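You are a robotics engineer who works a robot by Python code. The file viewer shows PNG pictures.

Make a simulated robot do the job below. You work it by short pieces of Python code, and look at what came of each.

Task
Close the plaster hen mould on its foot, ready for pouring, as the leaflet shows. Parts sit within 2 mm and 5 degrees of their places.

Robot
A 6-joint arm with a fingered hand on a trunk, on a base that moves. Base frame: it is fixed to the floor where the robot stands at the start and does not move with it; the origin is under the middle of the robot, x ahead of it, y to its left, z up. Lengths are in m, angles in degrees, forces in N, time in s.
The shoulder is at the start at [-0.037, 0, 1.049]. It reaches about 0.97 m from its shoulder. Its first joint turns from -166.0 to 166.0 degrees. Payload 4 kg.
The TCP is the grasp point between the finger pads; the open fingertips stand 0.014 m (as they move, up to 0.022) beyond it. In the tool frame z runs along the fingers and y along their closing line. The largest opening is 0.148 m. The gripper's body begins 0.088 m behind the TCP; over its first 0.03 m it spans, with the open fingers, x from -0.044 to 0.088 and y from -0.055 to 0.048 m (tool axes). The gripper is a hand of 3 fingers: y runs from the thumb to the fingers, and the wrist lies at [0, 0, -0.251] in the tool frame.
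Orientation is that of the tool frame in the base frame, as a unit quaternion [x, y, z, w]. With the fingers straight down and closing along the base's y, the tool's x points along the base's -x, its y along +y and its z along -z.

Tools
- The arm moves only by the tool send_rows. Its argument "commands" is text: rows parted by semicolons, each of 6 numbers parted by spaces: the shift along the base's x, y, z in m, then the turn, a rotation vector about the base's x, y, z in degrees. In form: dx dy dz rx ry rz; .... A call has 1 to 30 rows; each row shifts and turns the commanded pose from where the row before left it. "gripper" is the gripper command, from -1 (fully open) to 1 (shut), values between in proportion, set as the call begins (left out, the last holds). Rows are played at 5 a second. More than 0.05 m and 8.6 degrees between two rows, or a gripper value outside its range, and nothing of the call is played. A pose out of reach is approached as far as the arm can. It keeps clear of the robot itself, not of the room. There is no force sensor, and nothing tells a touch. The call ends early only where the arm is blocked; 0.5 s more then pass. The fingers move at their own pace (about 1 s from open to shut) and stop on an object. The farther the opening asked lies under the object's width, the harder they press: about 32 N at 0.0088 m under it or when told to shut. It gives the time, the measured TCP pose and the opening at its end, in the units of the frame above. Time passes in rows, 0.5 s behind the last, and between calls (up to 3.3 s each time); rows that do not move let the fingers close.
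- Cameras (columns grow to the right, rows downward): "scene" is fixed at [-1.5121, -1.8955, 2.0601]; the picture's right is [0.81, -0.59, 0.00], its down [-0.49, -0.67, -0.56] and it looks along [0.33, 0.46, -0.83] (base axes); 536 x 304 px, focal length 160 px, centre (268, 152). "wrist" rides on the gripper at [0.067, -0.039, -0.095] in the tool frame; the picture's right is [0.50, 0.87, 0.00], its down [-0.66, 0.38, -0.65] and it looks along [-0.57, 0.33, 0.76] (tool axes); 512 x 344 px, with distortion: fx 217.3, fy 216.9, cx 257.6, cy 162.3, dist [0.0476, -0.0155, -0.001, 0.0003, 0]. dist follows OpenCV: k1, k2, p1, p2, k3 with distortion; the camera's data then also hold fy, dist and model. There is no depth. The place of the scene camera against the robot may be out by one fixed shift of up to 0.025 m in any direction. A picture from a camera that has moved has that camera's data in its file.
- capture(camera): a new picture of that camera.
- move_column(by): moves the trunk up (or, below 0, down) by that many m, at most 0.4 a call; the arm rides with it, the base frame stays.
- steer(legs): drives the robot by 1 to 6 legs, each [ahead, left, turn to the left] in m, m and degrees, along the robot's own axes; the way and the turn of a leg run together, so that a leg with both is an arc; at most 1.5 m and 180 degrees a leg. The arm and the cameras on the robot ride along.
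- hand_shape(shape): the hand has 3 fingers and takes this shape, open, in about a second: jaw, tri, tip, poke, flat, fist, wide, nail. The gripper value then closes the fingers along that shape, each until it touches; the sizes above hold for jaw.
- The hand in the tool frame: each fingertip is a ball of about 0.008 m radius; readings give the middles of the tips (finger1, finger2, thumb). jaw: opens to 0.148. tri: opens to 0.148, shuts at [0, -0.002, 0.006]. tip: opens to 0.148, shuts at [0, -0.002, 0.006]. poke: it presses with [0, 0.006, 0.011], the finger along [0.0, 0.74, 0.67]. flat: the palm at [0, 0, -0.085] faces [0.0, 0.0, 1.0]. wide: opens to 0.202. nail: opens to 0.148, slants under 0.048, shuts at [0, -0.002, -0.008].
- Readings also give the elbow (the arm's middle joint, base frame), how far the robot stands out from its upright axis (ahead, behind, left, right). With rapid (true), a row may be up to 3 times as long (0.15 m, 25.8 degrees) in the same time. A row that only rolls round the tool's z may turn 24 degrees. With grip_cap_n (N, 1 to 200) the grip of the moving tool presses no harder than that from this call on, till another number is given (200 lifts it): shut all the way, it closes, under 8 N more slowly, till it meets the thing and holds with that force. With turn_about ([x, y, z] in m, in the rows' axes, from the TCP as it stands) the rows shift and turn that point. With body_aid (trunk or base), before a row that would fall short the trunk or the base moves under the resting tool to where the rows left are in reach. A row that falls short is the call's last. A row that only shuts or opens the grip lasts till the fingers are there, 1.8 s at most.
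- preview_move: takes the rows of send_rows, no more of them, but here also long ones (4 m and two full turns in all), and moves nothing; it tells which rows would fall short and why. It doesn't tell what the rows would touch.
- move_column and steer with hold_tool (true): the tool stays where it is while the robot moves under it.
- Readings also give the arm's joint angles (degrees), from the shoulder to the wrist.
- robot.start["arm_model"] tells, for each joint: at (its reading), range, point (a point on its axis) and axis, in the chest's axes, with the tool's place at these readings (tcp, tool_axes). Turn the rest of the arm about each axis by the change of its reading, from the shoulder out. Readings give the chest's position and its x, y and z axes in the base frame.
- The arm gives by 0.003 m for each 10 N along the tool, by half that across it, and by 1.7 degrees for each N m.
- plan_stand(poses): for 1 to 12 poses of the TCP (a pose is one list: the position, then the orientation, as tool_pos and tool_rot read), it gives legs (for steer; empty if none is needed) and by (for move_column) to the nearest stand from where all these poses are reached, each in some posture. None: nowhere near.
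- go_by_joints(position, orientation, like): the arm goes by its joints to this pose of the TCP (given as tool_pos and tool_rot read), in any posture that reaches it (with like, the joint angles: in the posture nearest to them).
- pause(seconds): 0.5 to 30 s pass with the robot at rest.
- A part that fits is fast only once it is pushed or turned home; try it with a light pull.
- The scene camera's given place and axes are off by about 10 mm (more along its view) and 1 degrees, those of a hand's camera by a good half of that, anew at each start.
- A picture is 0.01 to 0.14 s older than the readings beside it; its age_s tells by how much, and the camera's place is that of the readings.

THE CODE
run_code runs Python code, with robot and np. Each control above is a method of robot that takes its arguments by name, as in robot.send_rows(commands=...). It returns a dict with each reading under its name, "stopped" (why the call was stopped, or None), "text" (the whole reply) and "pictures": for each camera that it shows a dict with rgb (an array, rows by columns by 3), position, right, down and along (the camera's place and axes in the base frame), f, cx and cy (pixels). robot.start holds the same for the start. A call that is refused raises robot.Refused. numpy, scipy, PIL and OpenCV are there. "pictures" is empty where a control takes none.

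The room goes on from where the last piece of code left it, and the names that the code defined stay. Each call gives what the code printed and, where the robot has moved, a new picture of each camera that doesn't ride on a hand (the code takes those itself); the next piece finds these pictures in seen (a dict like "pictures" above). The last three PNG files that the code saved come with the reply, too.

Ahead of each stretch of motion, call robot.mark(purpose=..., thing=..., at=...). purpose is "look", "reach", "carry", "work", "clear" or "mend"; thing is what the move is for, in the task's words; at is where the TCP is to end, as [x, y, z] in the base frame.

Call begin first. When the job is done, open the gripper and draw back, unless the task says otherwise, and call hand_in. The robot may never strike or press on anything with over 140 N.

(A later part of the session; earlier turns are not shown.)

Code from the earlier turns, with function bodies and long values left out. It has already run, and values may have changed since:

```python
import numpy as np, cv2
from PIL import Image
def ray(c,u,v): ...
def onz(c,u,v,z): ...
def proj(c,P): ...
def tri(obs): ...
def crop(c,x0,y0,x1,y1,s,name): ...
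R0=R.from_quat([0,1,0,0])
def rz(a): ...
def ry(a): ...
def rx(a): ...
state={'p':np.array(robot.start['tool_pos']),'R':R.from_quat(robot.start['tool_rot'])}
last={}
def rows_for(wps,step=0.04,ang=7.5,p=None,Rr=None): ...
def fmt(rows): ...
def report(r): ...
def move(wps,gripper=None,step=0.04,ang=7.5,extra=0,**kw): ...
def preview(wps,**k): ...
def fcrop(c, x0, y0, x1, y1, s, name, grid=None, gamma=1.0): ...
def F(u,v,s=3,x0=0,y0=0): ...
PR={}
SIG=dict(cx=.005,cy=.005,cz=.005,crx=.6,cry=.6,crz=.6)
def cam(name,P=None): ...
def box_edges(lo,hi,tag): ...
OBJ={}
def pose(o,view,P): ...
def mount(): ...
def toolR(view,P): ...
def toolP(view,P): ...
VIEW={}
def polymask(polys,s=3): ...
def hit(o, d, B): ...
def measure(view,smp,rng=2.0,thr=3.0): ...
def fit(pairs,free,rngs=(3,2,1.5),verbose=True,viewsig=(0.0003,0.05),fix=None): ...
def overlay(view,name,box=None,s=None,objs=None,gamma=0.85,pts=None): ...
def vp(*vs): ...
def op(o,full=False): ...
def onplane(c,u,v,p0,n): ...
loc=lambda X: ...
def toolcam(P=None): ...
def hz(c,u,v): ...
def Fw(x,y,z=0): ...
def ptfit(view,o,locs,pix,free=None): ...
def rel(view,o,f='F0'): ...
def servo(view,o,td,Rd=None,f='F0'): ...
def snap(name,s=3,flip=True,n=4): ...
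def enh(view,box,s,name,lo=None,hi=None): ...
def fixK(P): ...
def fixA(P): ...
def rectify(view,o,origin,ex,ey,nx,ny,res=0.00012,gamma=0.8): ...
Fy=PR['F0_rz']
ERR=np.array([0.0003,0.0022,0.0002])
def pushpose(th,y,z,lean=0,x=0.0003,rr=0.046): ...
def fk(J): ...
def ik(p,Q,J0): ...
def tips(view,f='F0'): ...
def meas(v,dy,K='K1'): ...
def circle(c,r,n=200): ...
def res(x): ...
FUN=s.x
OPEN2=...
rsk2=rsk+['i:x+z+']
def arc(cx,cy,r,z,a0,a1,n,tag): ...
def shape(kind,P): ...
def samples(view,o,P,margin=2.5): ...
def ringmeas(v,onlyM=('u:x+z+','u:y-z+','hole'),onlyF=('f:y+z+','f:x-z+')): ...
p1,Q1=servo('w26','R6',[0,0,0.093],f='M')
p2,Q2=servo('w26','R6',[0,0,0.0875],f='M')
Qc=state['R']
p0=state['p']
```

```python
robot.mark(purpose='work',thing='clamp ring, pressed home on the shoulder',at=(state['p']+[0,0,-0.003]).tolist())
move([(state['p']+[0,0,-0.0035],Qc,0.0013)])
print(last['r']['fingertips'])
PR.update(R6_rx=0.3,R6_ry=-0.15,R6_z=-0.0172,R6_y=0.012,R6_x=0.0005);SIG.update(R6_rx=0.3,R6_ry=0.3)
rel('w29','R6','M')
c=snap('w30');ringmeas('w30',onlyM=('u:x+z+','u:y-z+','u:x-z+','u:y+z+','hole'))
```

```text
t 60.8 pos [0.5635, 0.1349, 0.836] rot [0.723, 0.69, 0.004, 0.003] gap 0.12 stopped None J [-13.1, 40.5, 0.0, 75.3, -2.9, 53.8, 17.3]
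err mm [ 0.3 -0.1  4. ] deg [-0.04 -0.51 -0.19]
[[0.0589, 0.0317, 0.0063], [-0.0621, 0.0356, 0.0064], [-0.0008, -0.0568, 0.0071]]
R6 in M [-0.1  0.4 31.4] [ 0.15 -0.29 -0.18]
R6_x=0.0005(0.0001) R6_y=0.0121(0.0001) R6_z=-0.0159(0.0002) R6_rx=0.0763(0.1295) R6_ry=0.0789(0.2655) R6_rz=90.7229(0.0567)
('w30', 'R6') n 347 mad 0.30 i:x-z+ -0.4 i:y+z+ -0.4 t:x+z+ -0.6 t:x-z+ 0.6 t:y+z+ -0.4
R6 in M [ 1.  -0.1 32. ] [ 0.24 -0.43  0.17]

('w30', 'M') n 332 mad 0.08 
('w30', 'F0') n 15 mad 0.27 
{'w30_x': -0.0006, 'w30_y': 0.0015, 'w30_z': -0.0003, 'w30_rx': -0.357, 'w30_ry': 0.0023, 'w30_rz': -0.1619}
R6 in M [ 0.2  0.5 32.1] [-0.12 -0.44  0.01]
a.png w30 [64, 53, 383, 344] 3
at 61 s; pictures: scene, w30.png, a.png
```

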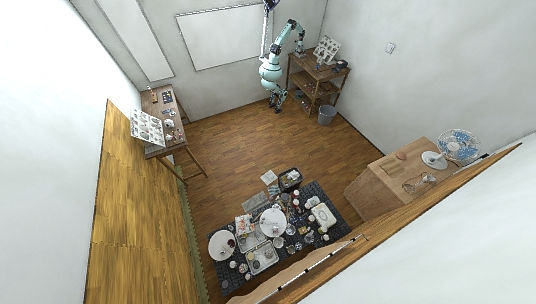

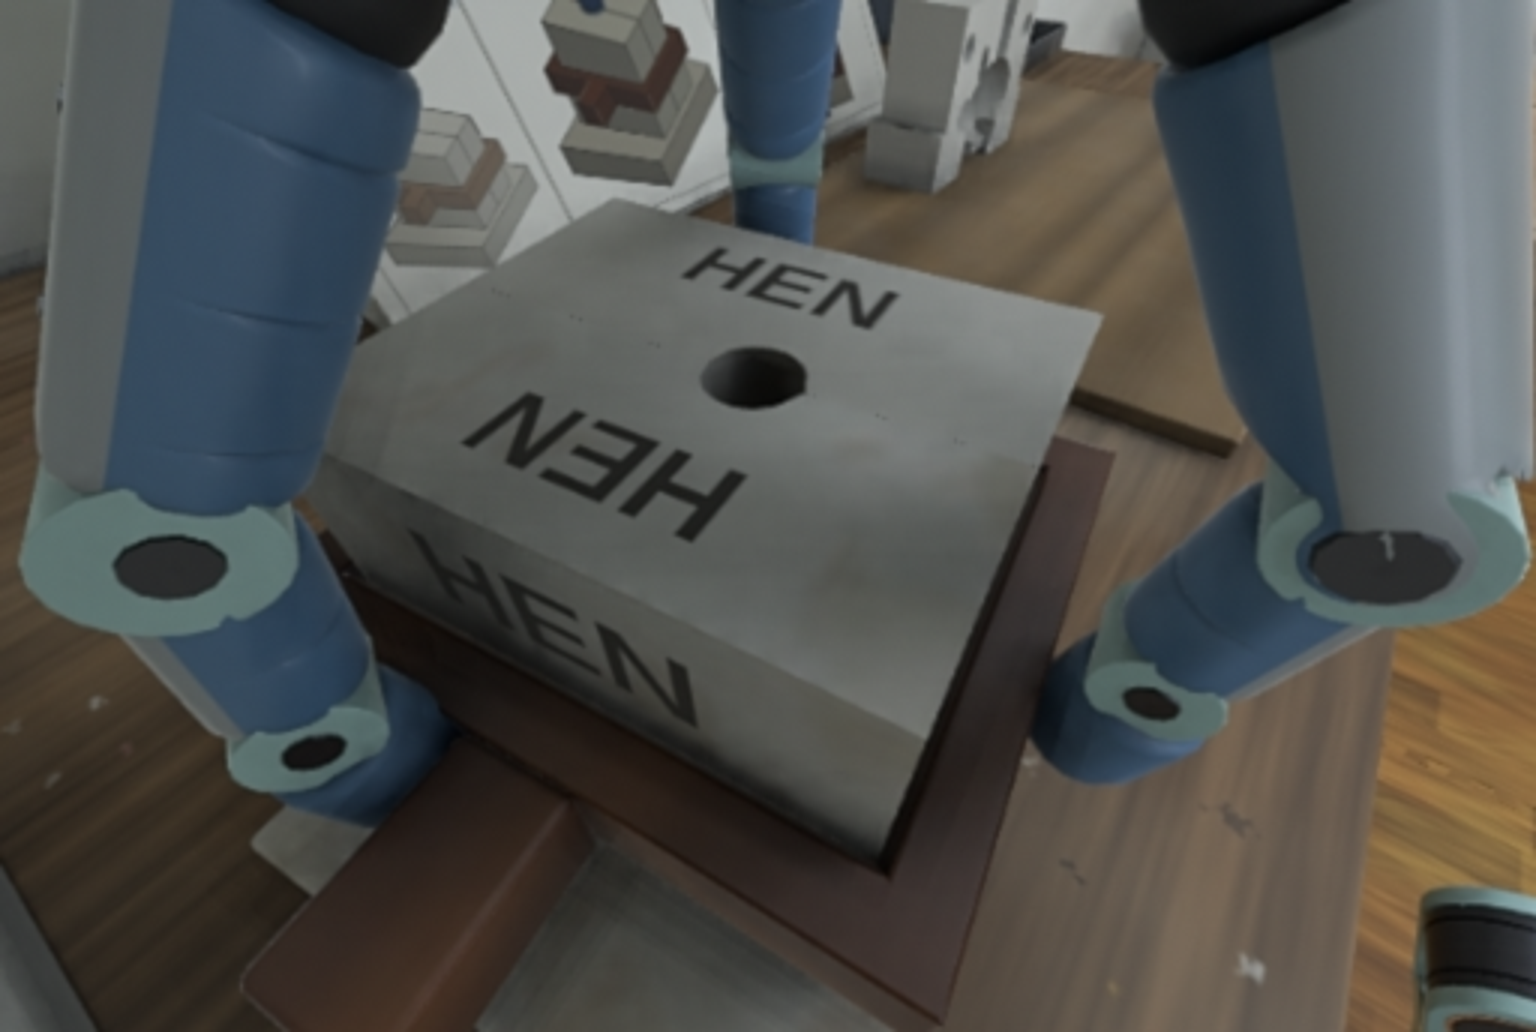

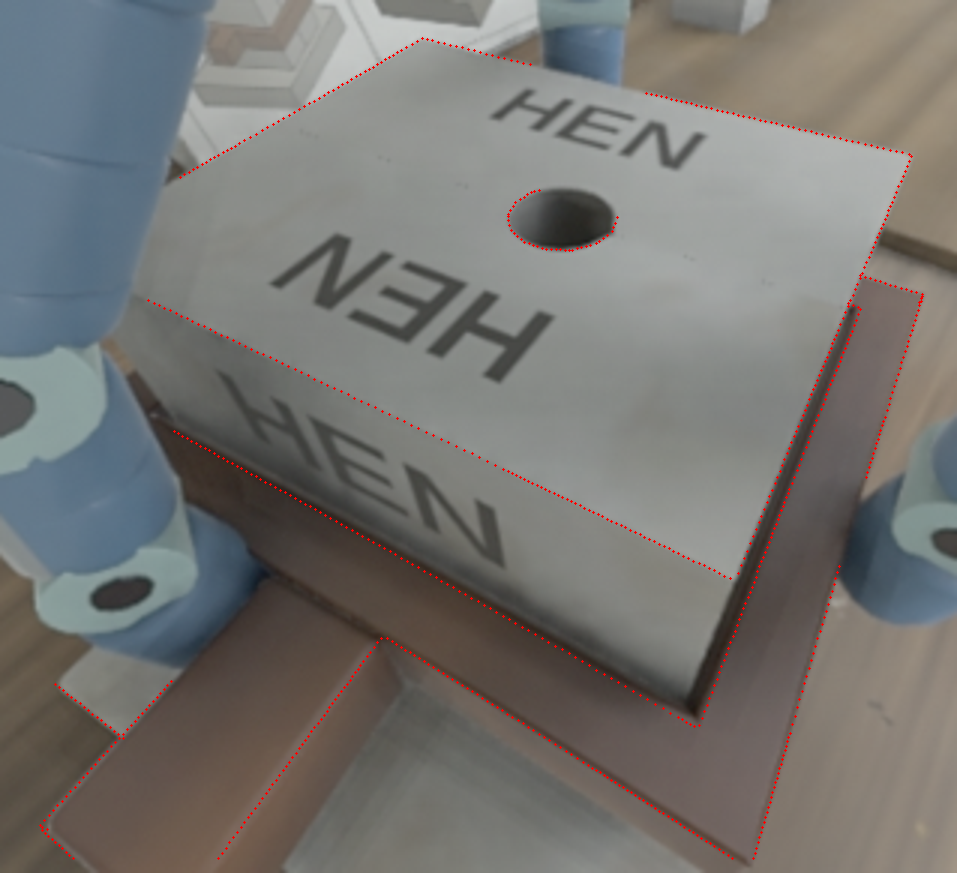

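```python
p0=state['p']
robot.mark(purpose='clear',thing='clamp ring',at=(p0+[0,-0.01,0.085]).tolist())
r=robot.send_rows(commands='0 0 0 0 0 0',gripper=-0.95);report(r);print(r['fingertips'])
c=snap('w31')
move([(p0+[0.002,0,0.012],Qc,0.012),(p0+[0.003,0,0.066],Qc,0.018),(p0+[-0.004,-0.006,0.09],rz(4)*Qc,0.026)])
c=snap('w32')
```

```text
t 62.2 pos [0.564, 0.1367, 0.8328] rot [0.723, 0.691, 0.001, -0.001] gap 0.1439 stopped None J [-13.0, 40.9, 0.0, 75.1, -2.6, 53.9, 17.0]
[[0.0688, 0.04, 0.0061], [-0.07, 0.04, 0.0066], [0.0003, -0.0804, 0.0061]]
t 64.0 pos [0.5601, 0.1297, 0.9215] rot [0.7, 0.714, -0.001, 0.001] gap 0.1439 stopped None J [-13.1, 33.6, 0.0, 73.2, -2.7, 63.2, 12.9]
err mm [ 0.9  0.7 -0.5] deg [-0.27  0.04 -0.38]
at 64 s; pictures: scene, w31.png, w32.png
```

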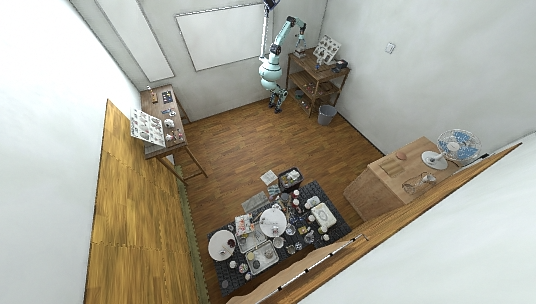

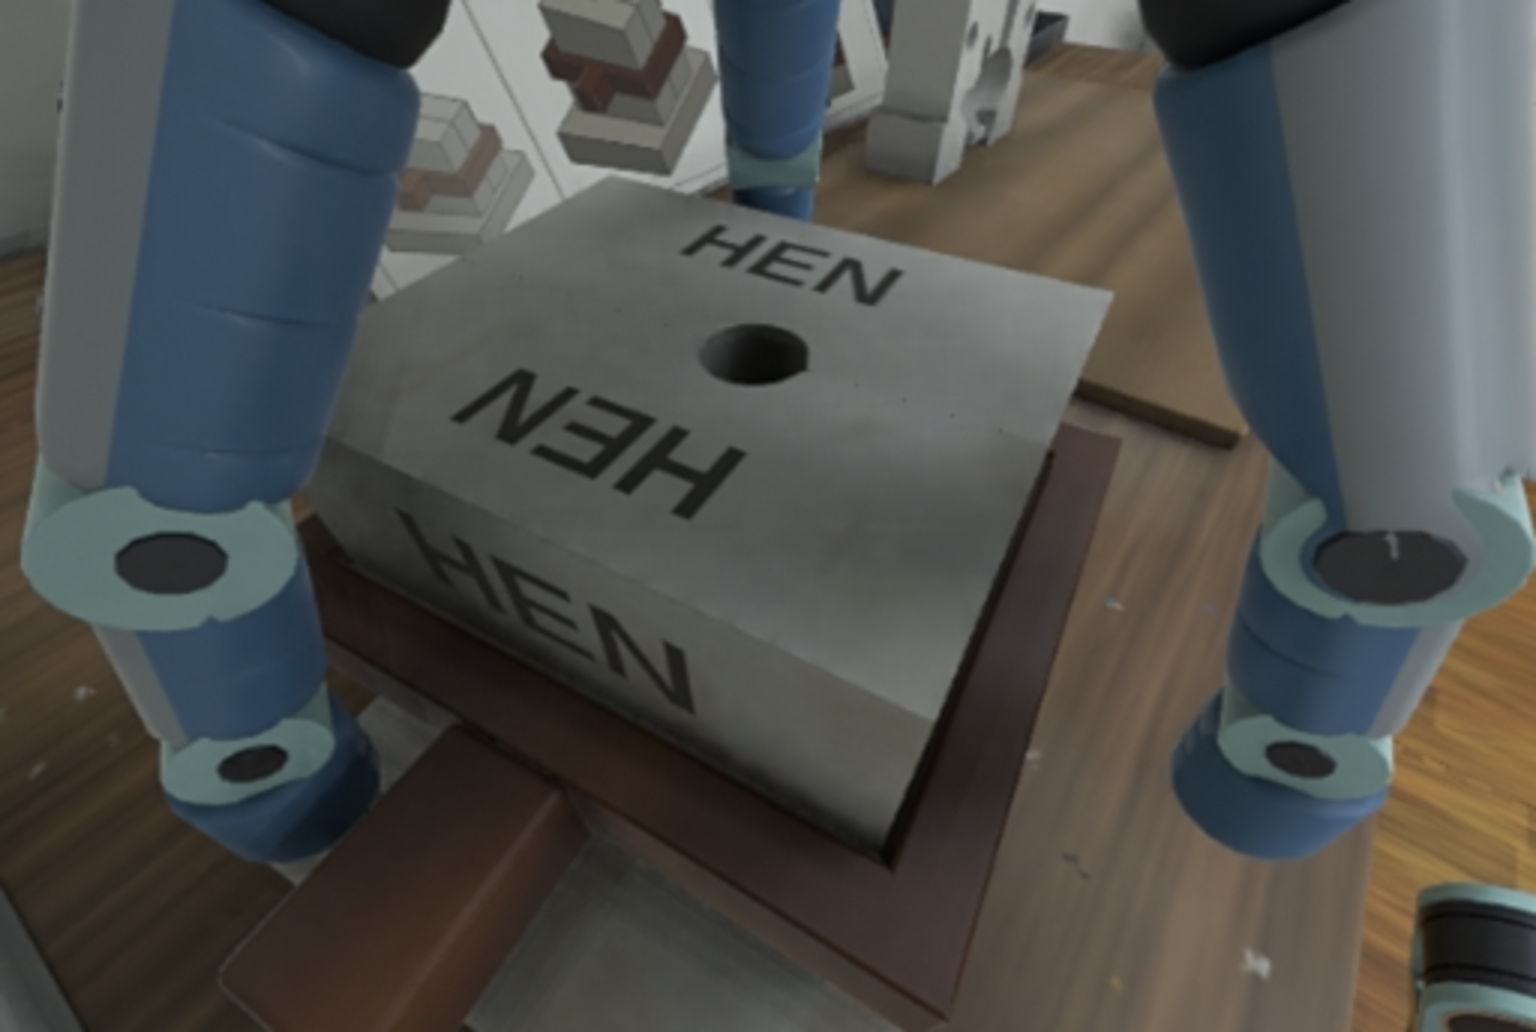

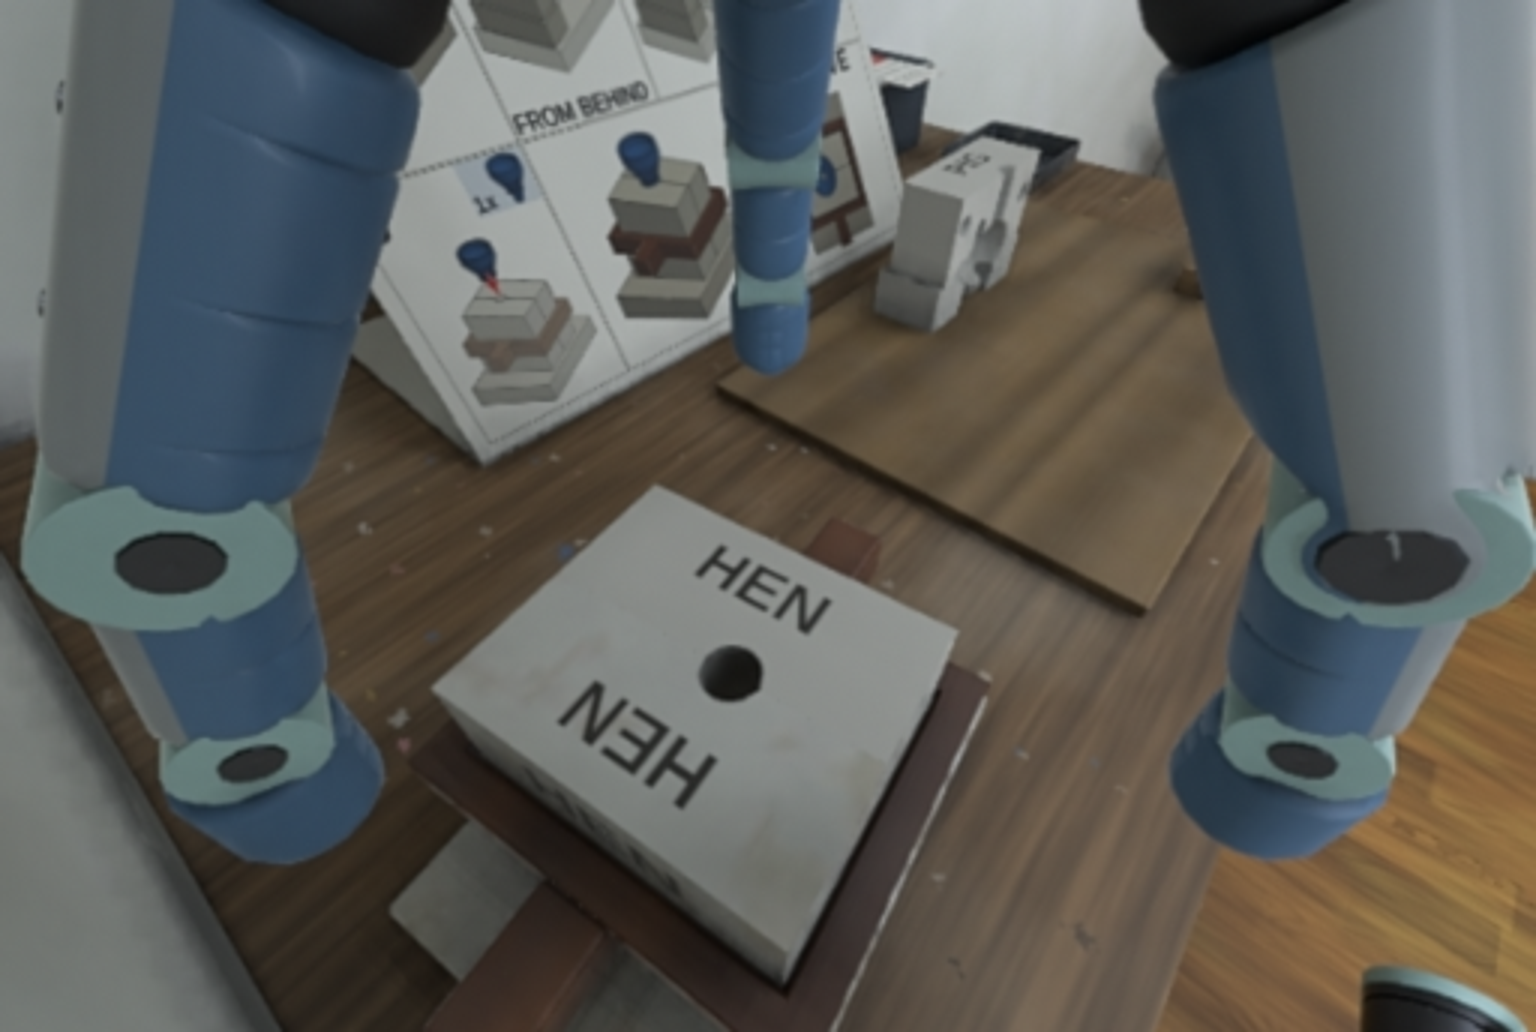

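```python
OPEN3=np.maximum(OPEN2,polymask([[(45,0),(450,0),(420,130),(325,520),(335,690),(387,770),(350,840),(270,872),(180,840),(145,780),(95,620),(20,560)],[(1140,0),(1536,0),(1536,560),(1457,625),(1405,810),(1350,860),(1270,860),(1175,800),(1168,760),(1220,690),(1255,470),(1200,340),(1152,90)]]))
OBJ['R1']=('ring',None);PR.update(R1_x=PR['M_x'],R1_y=PR['M_y'],R1_z=PR['M_z']+0.0315,R1_rz=Fy)
for v in('w31','w32'):
    VIEW[v]=dict(objs=['M','R1','F0'],mask=OPEN3,skip={'R1':rsk2},only={'M':['u:x+z+','u:y-z+','u:x-z+','u:y+z+','hole'],'F0':['f:x+z+','f:y+z+','f:x-z+']})
fit([('w31','M'),('w32','M')],vp('w31','w32'),rngs=(4,2,1.5),viewsig=(0.001,0.12),verbose=False)
fit([(v,o) for v in('w31','w32') for o in('M','R1','F0')],vp('w31','w32')+op('R1',True)+['M_x','M_y','M_rz'],rngs=(3,2,1.5),viewsig=(0.001,0.12))
rel('w32','M');rel('w32','R1');overlay('w32','a.png',gamma=0.7)
# shoulder height from side-on pictures
im1=rectify('w21','S2',(-0.06,-0.0474,0.05),(1,0,0),(0,0,-1),0.12,0.055,res=0.0001)
PRs=(PR['S2_x'],PR['S2_y'])
im1=rectify('w22','S2',(-0.06,-0.0474,0.05),(1,0,0),(0,0,-1),0.12,0.055,res=0.0001)
im2=rectify('w11','K1',(-0.0551,0.06,0.05),(0,-1,0),(0,0,-1),0.12,0.055,res=0.0001)
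for im in(im1,im2):
    for z in range(0,50,5): cv2.line(im,(0,(50-z)*10),(30,(50-z)*10),(255,0,0),1);cv2.putText(im,str(z),(34,(50-z)*10+4),0,0.5,(255,0,0))
    for x in range(0,1200,40): cv2.line(im,(x,200),(x+4,200),(255,0,0),1)
Image.fromarray(np.vstack([im1,im2])).save('b.png')
```

```text
R1_x=0.5751(0.0002) R1_y=0.1341(0.0002) R1_z=0.8200(0.0002) R1_rx=-0.1824(0.1774) R1_ry=0.4095(0.2935) R1_rz=-2.0127(0.0863) M_x=0.5752(0.0001) M_y=0.1337(0.0002) M_rz=-1.9602(0.0905)
('w31', 'M') n 310 mad 0.10 
('w31', 'R1') n 374 mad 0.16 i:y+z+ -0.5 o:y-z+ 0.8 t:x-z+ 1.3
('w32', 'M') n 246 mad 0.13 hole 0.4 u:x-z+ 0.6
('w32', 'R1') n 344 mad 0.12 o:x+y+ -0.6 o:x+z+ 0.4 s:x-y- -0.5 s:x-z+ -1.1 s:y-z+ 0.4 t:x-z+ 0.4
('w32', 'F0') n 77 mad 0.07 
M in F0 [-0.6 -0.6  0. ] [0.   0.   0.19]
R1 in F0 [-0.7 -0.2 32.9] [-0.18  0.41  0.13]
a.png w32 [115, 149, 341, 344] 5
at 64 s; pictures: a.png, b.png
```

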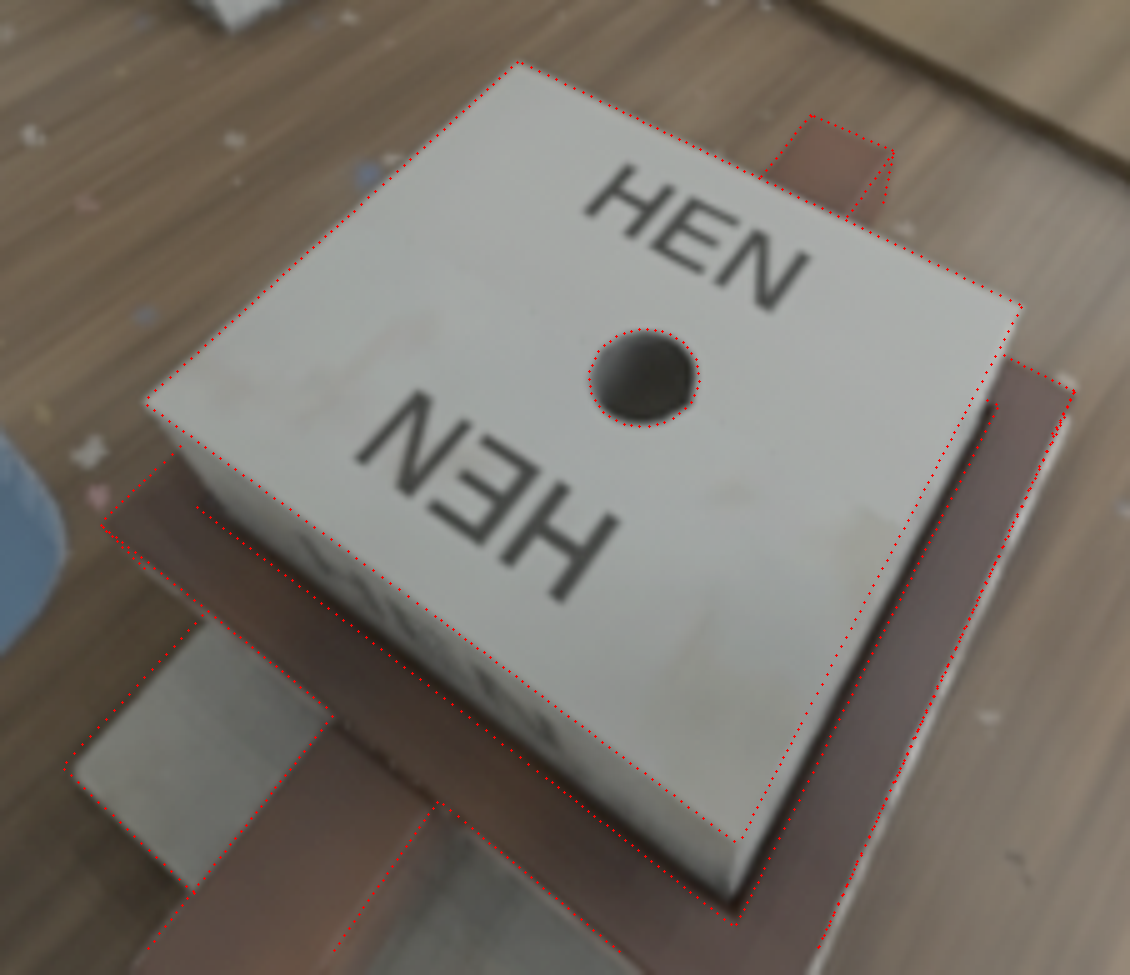

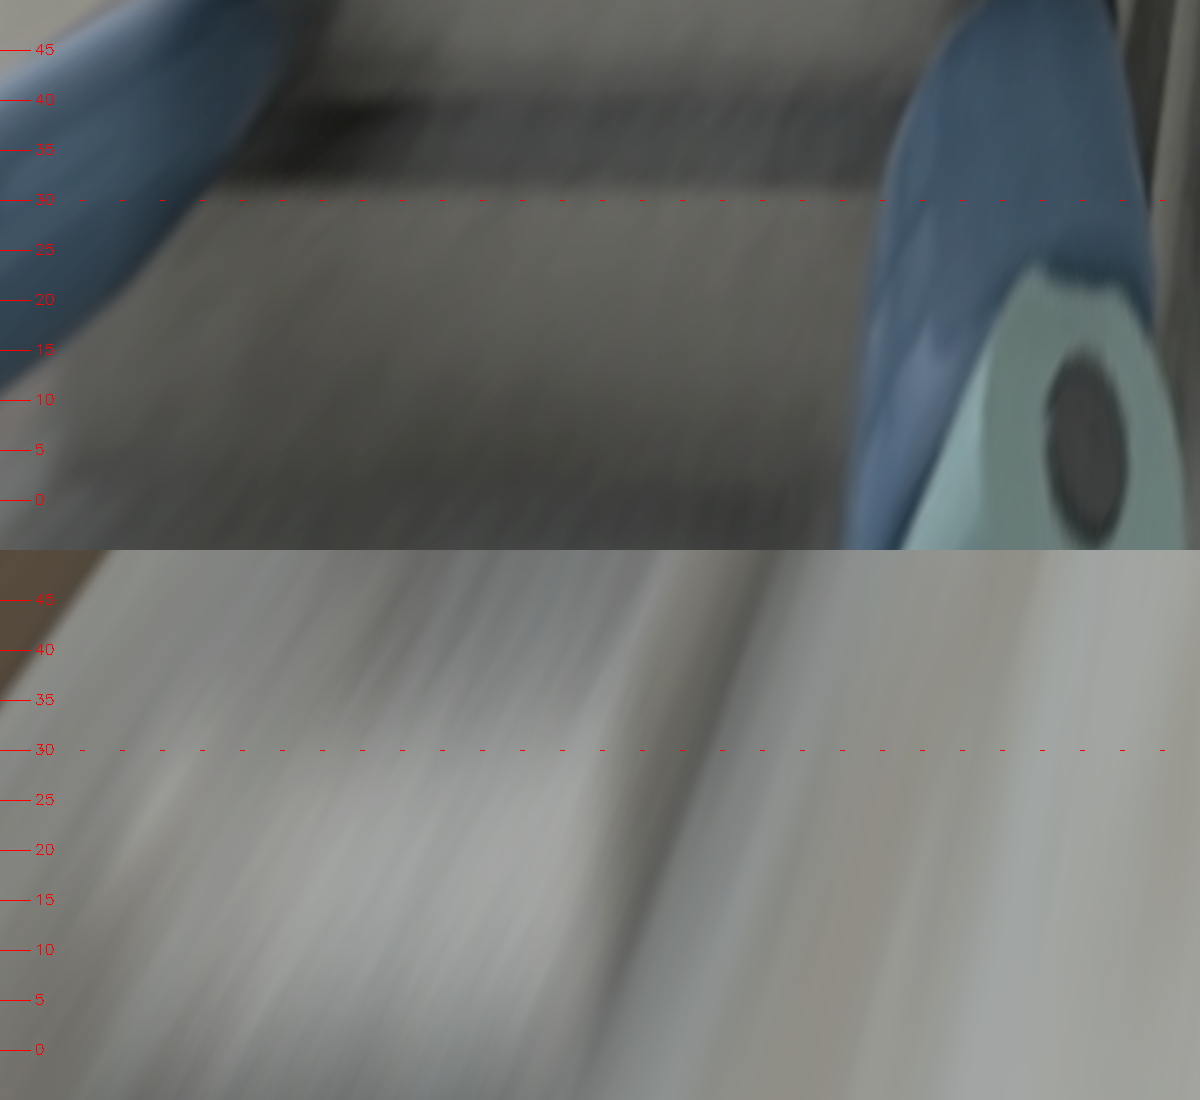

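```python
_shape3=shape
def shape(kind,P):
    if kind=='fun':
        return [],arc(0,0,P['nro'],0,0,360,36,'rim')+arc(0,0,P['nri'],0,0,360,36,'rimi')
    return _shape3(kind,P)
OBJ['N0']=('fun',None);PR.update(nro=0.0255,nri=0.0225,N0_x=FUN[0],N0_y=FUN[1],N0_z=FUN[2])
NV=('w12','w13','w14','w23','w25')
for v in NV: VIEW[v]['objs']=VIEW[v]['objs']+['N0']
fit([(v,'N0') for v in NV],['N0_x','N0_y','N0_z','nro','nri'],rngs=(1.0,1.0,1.0))
overlay('w23','a.png',objs=['N0'],box=(325,85,420,195),pts=np.vstack([circle([PR['N0_x'],PR['N0_y'],PR['N0_z']-d],r,40) for d,r in[(0.014,0.025),(0.040,0.012)]]))
c23=cam('w23');print('stand',[onz(c23,*F(u,v),z).round(4) for u,v,z in[(1158,558,0.770),(1185,523,0.786),(1010,465,0.786)]])
QN=rz(-32)*R0
gN=np.array([PR['N0_x'],PR['N0_y'],PR['N0_z']-0.007+0.006])
wps=[(np.array([0.535,0.02,0.925]),rz(-76)*R0,0.04),(np.array([0.48,-0.29,0.90]),QN,0.045),(gN+[0.001,0.015,0.058],QN,0.035),(gN+[0,0,0.035],QN,0.02)]
preview(wps+[(gN,QN)])
robot.mark(purpose='reach',thing='funnel',at=gN.tolist())
move(wps,gripper=-0.1)
c=snap('w33')
```

```text
N0_x=0.4711(0.0001) N0_y=-0.3689(0.0001) N0_z=0.8257(0.0001) nro=0.0253(0.0001) nri=0.0220(0.0001)
('w12', 'N0') n 80 mad 0.15 
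('w13', 'N0') n 142 mad 0.08 
('w14', 'N0') n 55 mad 0.45 
('w23', 'N0') n 125 mad 0.18 
('w25', 'N0') n 85 mad 0.57 rim 0.8 rimi -0.4
a.png w23 [325, 85, 420, 195] 10
stand [array([ 0.4497, -0.3424,  0.77  ]), array([ 0.4493, -0.3427,  0.786 ]), array([ 0.4997, -0.3505,  0.786 ])]
every row is in reach
fingertips at the last pose, as now bent (base frame): [[0.435, -0.298, 0.818], [0.552, -0.372, 0.818], [0.429, -0.437, 0.819]]
t 67.5 pos [0.4715, -0.369, 0.8608] rot [0.276, 0.961, -0.001, 0.002] gap 0.0807 stopped None J [37.0, 42.1, 0.0, 71.0, 7.3, 58.6, -98.3]
err mm [ 0.4 -0.1  1.1] deg [-0.17 -0.19 -0.05]
at 67 s; pictures: scene, a.png, w33.png
```

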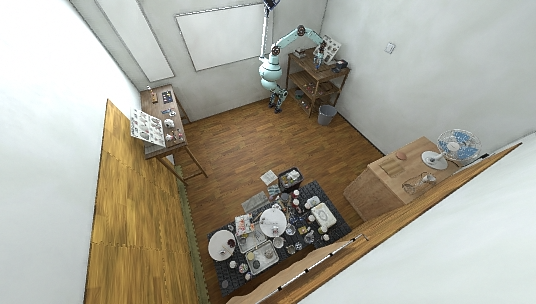

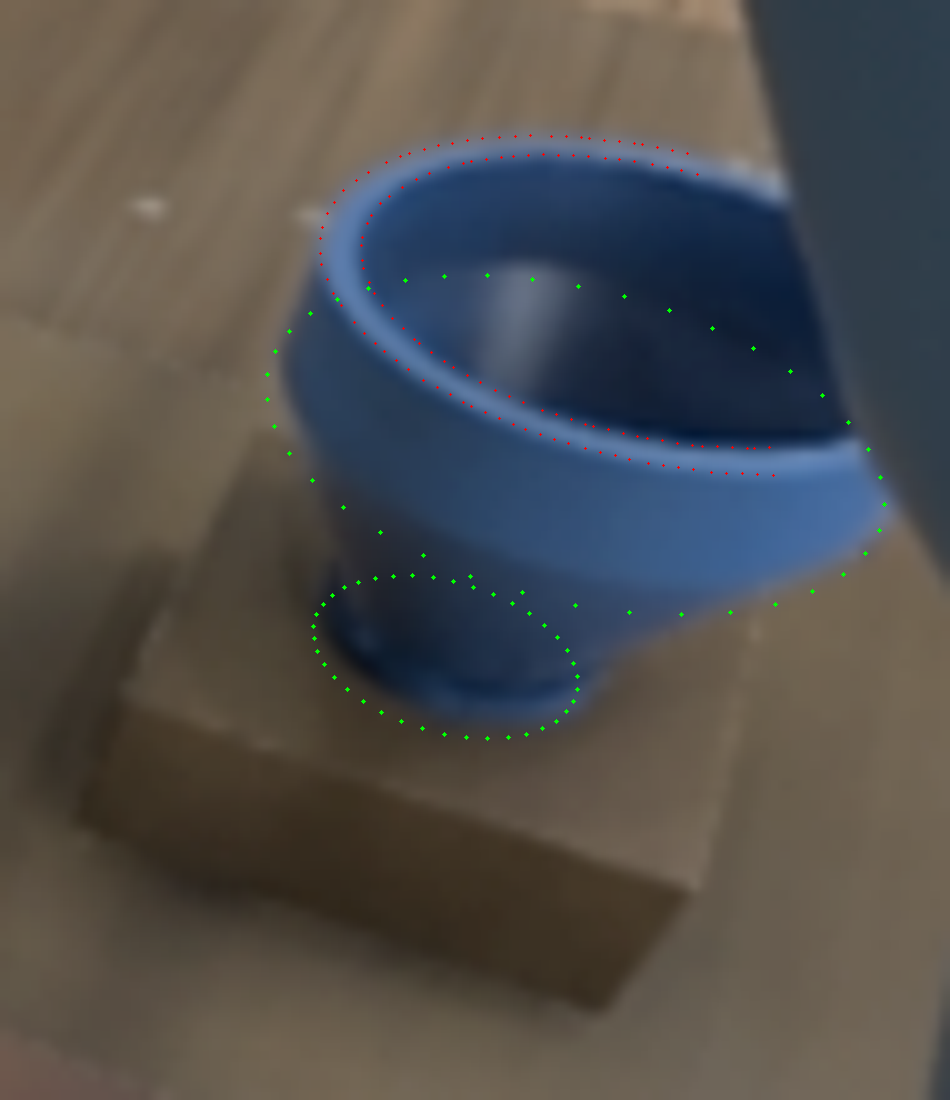

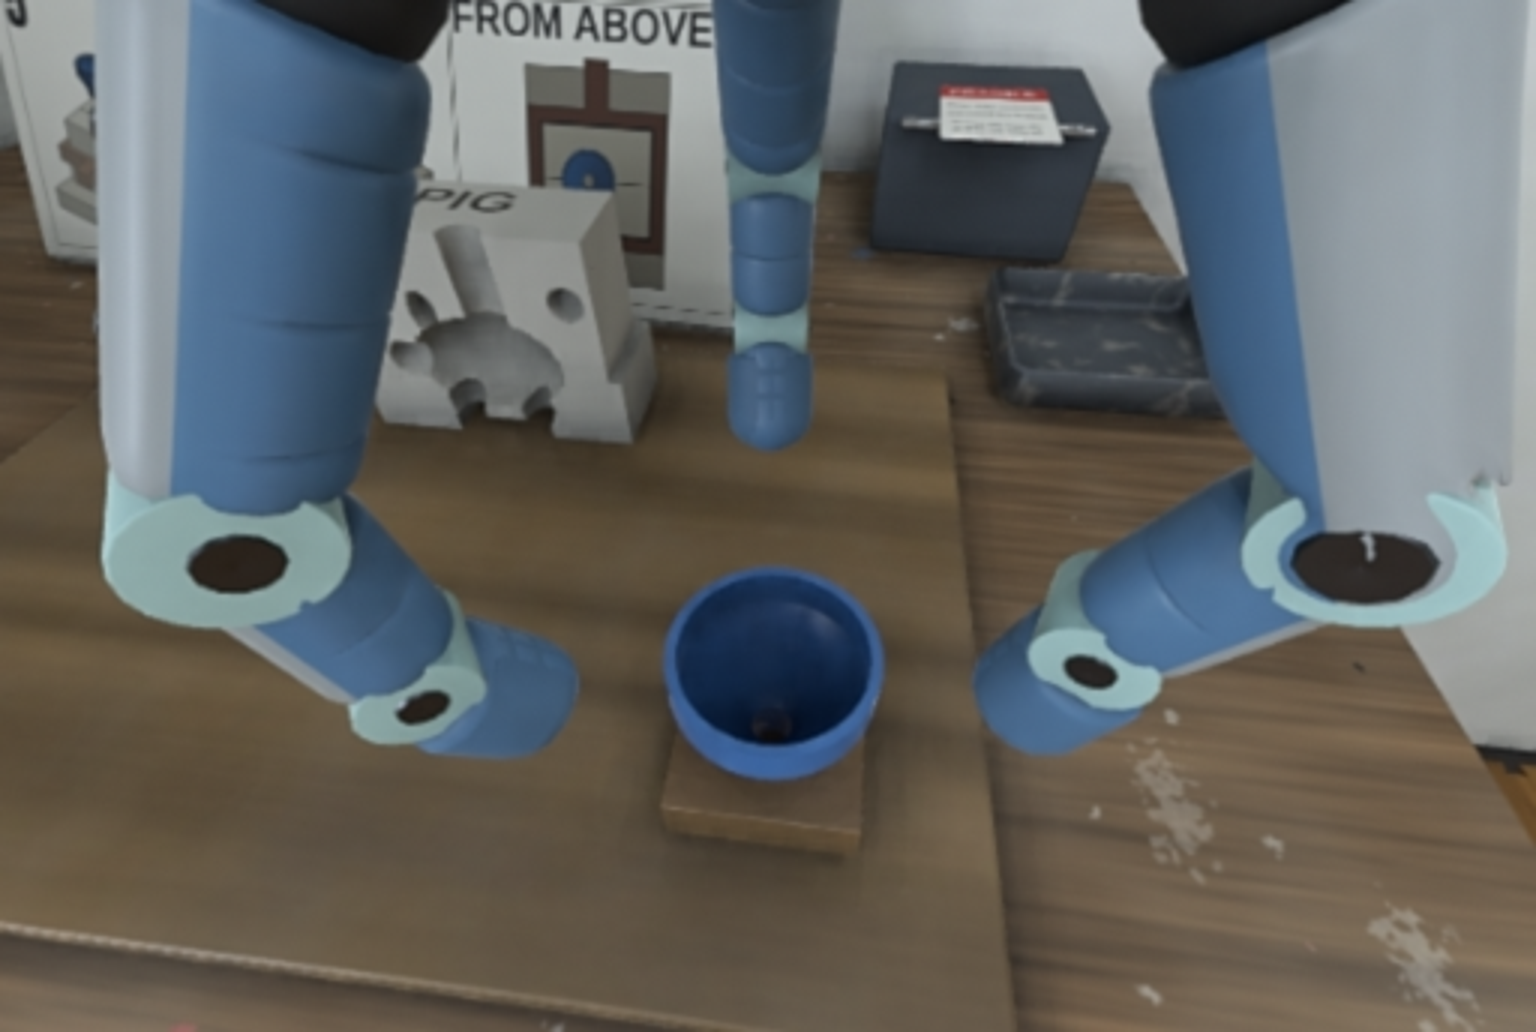

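```python
M80=polymask([[(95,0),(450,0),(430,130),(355,490),(465,610),(572,650),(582,700),(540,758),(410,750),(348,720),(220,630),(100,575)],[(712,0),(840,0),(815,430),(770,452),(726,420)],[(1140,0),(1536,0),(1510,580),(1400,630),(1320,630),(1160,685),(1070,758),(1010,752),(972,690),(1065,560),(1245,460),(1200,360),(1150,90)]])
OBJ['N1']=('fun',None);PR.update({k.replace('N0','N1'):PR[k] for k in('N0_x','N0_y','N0_z')})
VIEW['w33']=dict(objs=['N1'],mask=M80)
fit([('w33','N1')],['N1_x','N1_y'],rngs=(2,1.2,1.0))
d=np.array([PR['N1_x'],PR['N1_y'],PR['N1_z']-0.0003])-toolP('w33',PR);print(d)
g=state['p']+d
move([(g+[0,0,0.009],QN,0.014),(g,QN,0.005)])
r=robot.send_rows(commands='0 0 0 0 0 0',gripper=1,grip_cap_n=10);report(r);print(r['fingertips'])
c=snap('w34')
```

```text
N1_x=0.4707(0.0001) N1_y=-0.3692(0.0001)
('w33', 'N1') n 219 mad 0.29 
[-0.00127148 -0.00068335 -0.03389541]
t 68.7 pos [0.4716, -0.369, 0.8247] rot [0.276, 0.961, -0.001, 0.002] gap 0.0807 stopped None J [36.7, 44.8, 0.0, 72.0, 7.5, 55.0, -98.6]
err mm [ 1.7  0.6 -1.1] deg [-0.17 -0.19 -0.05]
t 70.4 pos [0.4716, -0.369, 0.8246] rot [0.276, 0.961, -0.001, 0.003] gap 0.043 stopped None J [36.7, 44.7, 0.0, 72.0, 7.5, 54.9, -98.6]
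[[0.0255, 0.0147, 0.0061], [-0.0279, 0.0159, 0.0055], [-0.0001, -0.0267, 0.0053]]
at 70 s; pictures: scene, w34.png
```

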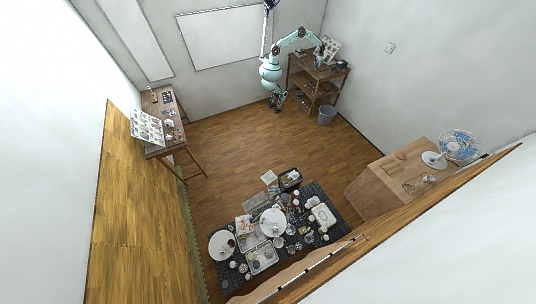

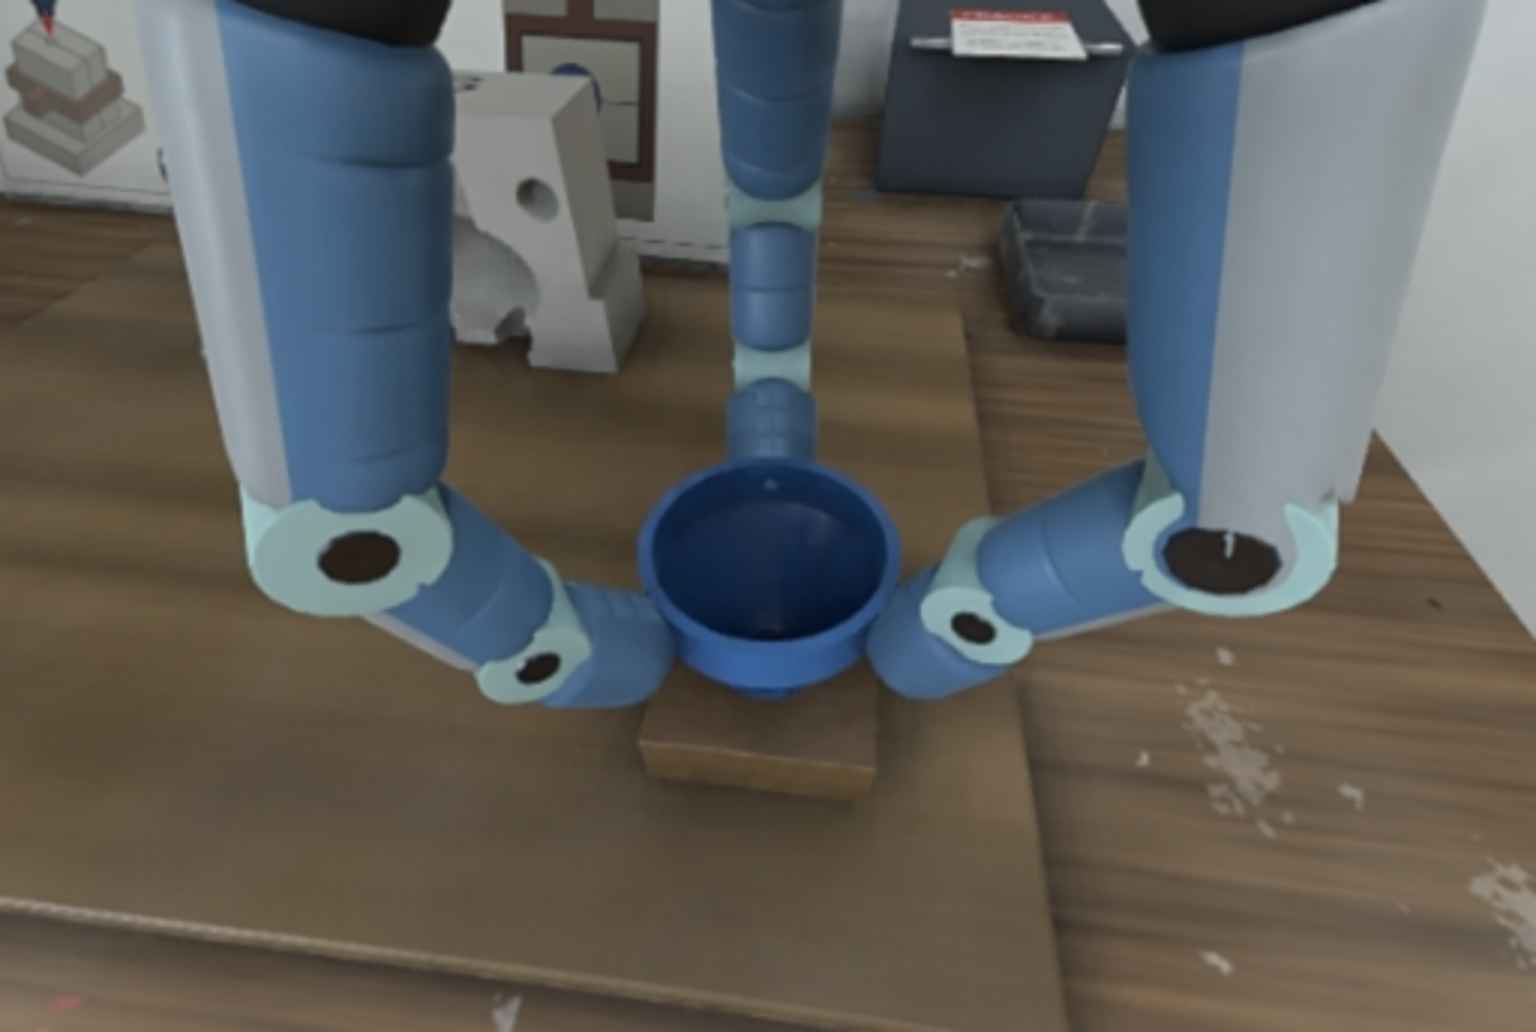

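```python
hole=pose('M','w32',PR)[0]+rz(PR['M_rz']).apply([PR['ox'],0,PR['hh']]);print(hole)
robot.mark(purpose='carry',thing='funnel',at=(hole+[0,0,0.039]).tolist())
p0=state['p']
move([(p0+[0,0,0.02],QN,0.007),(p0+[0,0.002,0.042],QN,0.022)])
print(last['r']['fingertips'])
c=snap('w35')
MN=polymask([[(135,0),(455,0),(455,490),(570,580),(660,600),(675,660),(630,710),(530,710),(475,680),(360,615),(245,560)],[(712,0),(840,0),(820,445),(726,445)],[(1128,0),(1490,0),(1340,570),(1260,620),(1170,610),(1030,650),(930,702),(880,690),(865,620),(960,520),(1140,455),(1122,90)]])
OBJ['N6']=('fun','tool');PR.update(N6_x=0,N6_y=0,N6_z=0.001,N6_rx=0,N6_ry=0)
for v in('w34','w35'):
    VIEW[v]=dict(objs=['N6'],mask=MN)
    fit([(v,'N6')],['N6_x','N6_y','N6_z','N6_rx','N6_ry'],rngs=(3,1.5,1.2,1.0))
overlay('w35','a.png',box=(195,130,320,290))
```

```text
[0.56717127 0.13396348 0.87276512]
t 71.9 pos [0.4695, -0.3681, 0.8676] rot [0.276, 0.961, -0.001, 0.003] gap 0.0424 stopped None J [37.0, 41.3, 0.0, 71.4, 7.2, 59.0, -98.3]
err mm [-0.4 -0.5 -0.2] deg [-0.2  -0.3  -0.05]
[[0.0255, 0.0147, 0.0061], [-0.0279, 0.0159, 0.0055], [-0.0001, -0.0267, 0.0053]]
N6_x=0.0000(0.0002) N6_y=0.0007(0.0001) N6_z=0.0027(0.0003) N6_rx=-0.7512(0.3419) N6_ry=0.6857(0.3461)
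('w34', 'N6') n 185 mad 0.12 rim 0.6
N6_x=0.0004(0.0002) N6_y=0.0011(0.0001) N6_z=0.0028(0.0003) N6_rx=-0.5086(0.3465) N6_ry=0.8592(0.3596)
('w35', 'N6') n 183 mad 0.15 rim 0.6
a.png w35 [195, 130, 320, 290] 6
at 72 s; pictures: scene, w35.png, a.png
```

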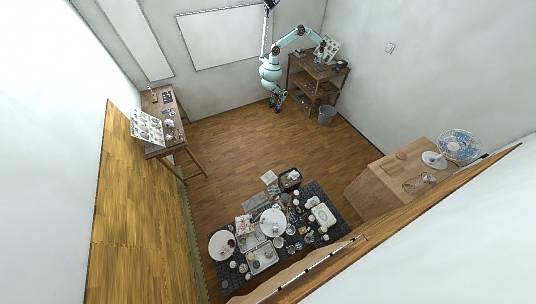

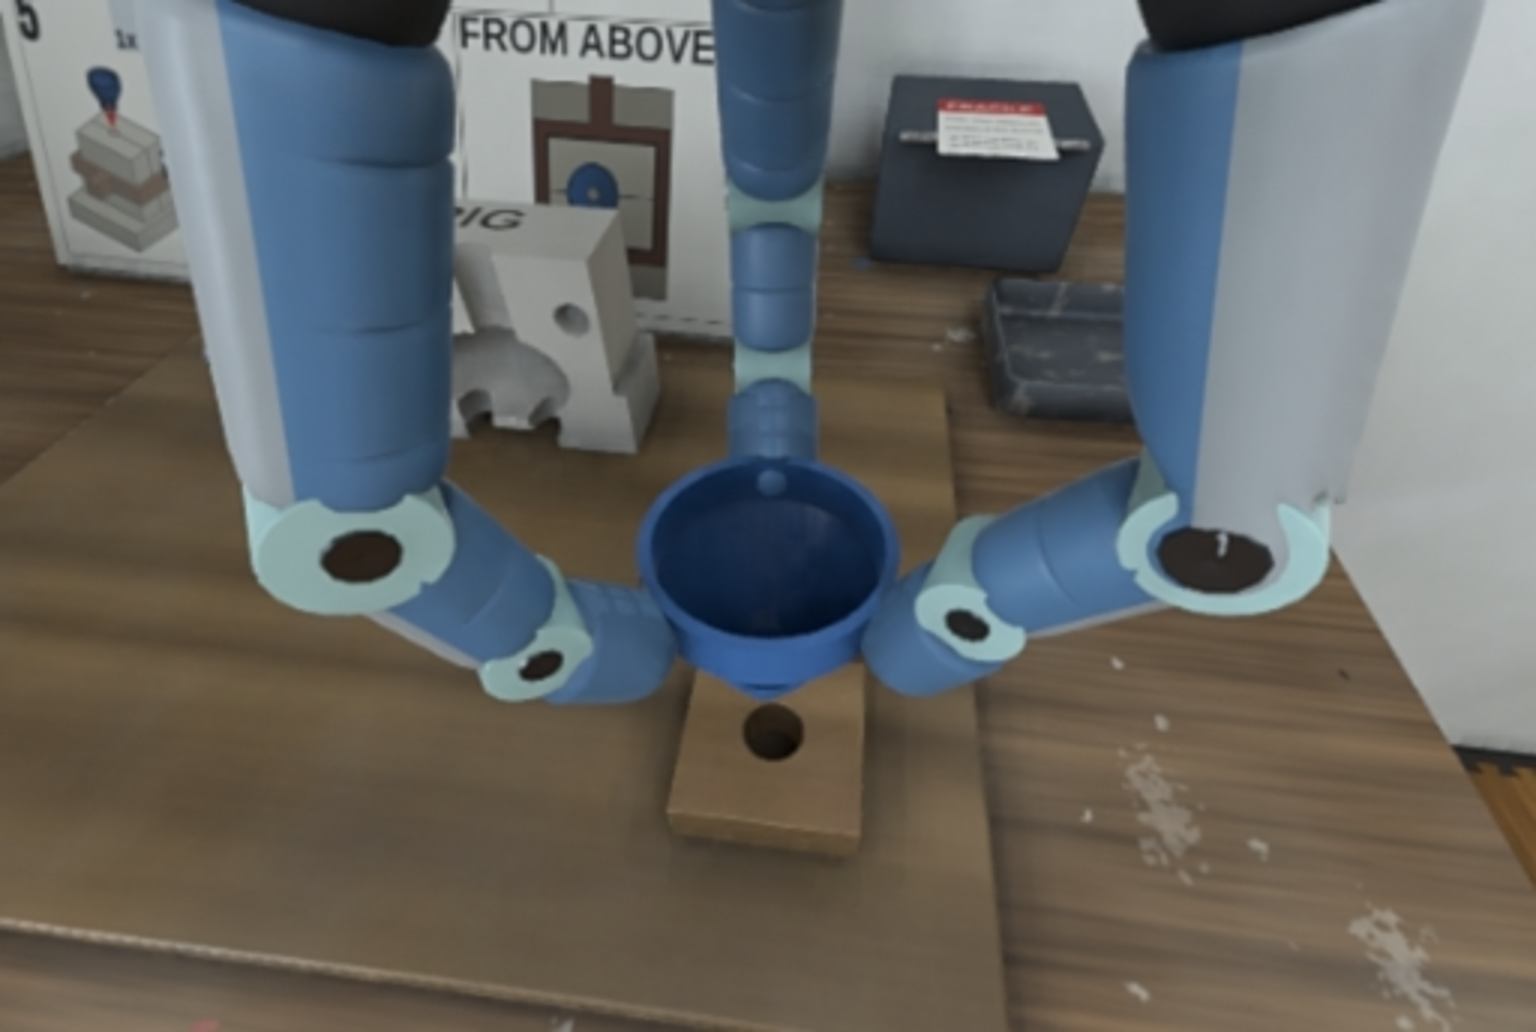

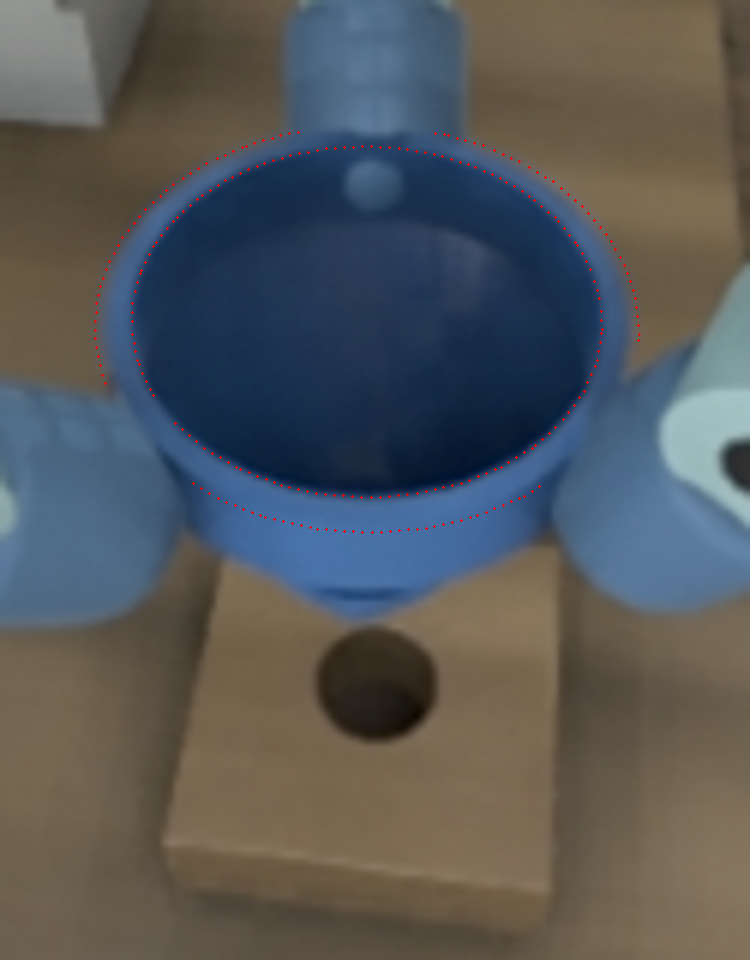

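```python
PR['nro']=0.0243
for v in('w34','w35'): fit([(v,'N6')],['N6_x','N6_y','N6_z','N6_rx','N6_ry'],rngs=(1.5,1.2,1.0))
t,Q=pose('N6','w35',PR)
for L in(0.039,0.05,0.055): print(L,(np.array([511,343])-proj(cam('w35'),t+Q.apply([0,0,-L]))).round(1))
c35=cam('w35');print('stand hole',onz(c35,*F(377,684,6,195,130),0.7865),'r',np.linalg.norm(onz(c35,*F(317,684,6,195,130),0.7865)-onz(c35,*F(438,684,6,195,130),0.7865))/2, 'funnel',t)
hv=hole+[0,0,0.039+0.032]-ERR*0.5
wps=[(np.array([0.474,-0.335,0.905]),QN,0.03),(np.array([0.50,-0.18,0.945]),QN,0.042),(np.array([0.552,0.06,0.958]),QN,0.042),(hv+[-0.003,-0.018,0.007],QN,0.03),(hv,QN,0.011)]
move(wps)
print(last['r']['fingertips'])
c=snap('w36')
```

```text
N6_x=-0.0003(0.0002) N6_y=0.0006(0.0001) N6_z=0.0032(0.0002) N6_rx=-0.6271(0.3095) N6_ry=0.6421(0.3060)
('w34', 'N6') n 258 mad 0.19 
N6_x=0.0000(0.0002) N6_y=0.0009(0.0001) N6_z=0.0035(0.0003) N6_rx=-0.3812(0.3085) N6_ry=1.0515(0.3175)
('w35', 'N6') n 242 mad 0.22 
0.039 [[254.8 217.3]]
0.05 [[254.7 225.4]]
0.055 [[254.6 228.9]]
stand hole [ 0.47246334 -0.36956423  0.7865    ] r 0.008571888369244683 funnel [ 0.47148064 -0.36695413  0.87012615]
t 75.5 pos [0.568, 0.1343, 0.9442] rot [0.276, 0.961, -0.001, 0.0] gap 0.0424 stopped None J [-13.2, 33.7, 0.0, 69.0, -2.6, 67.4, -44.0]
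err mm [1.  1.4 0.5] deg [-0.11  0.03 -0.05]
[[0.0255, 0.0147, 0.0061], [-0.0279, 0.0159, 0.0055], [-0.0001, -0.0267, 0.0053]]
at 76 s; pictures: scene, w36.png
```

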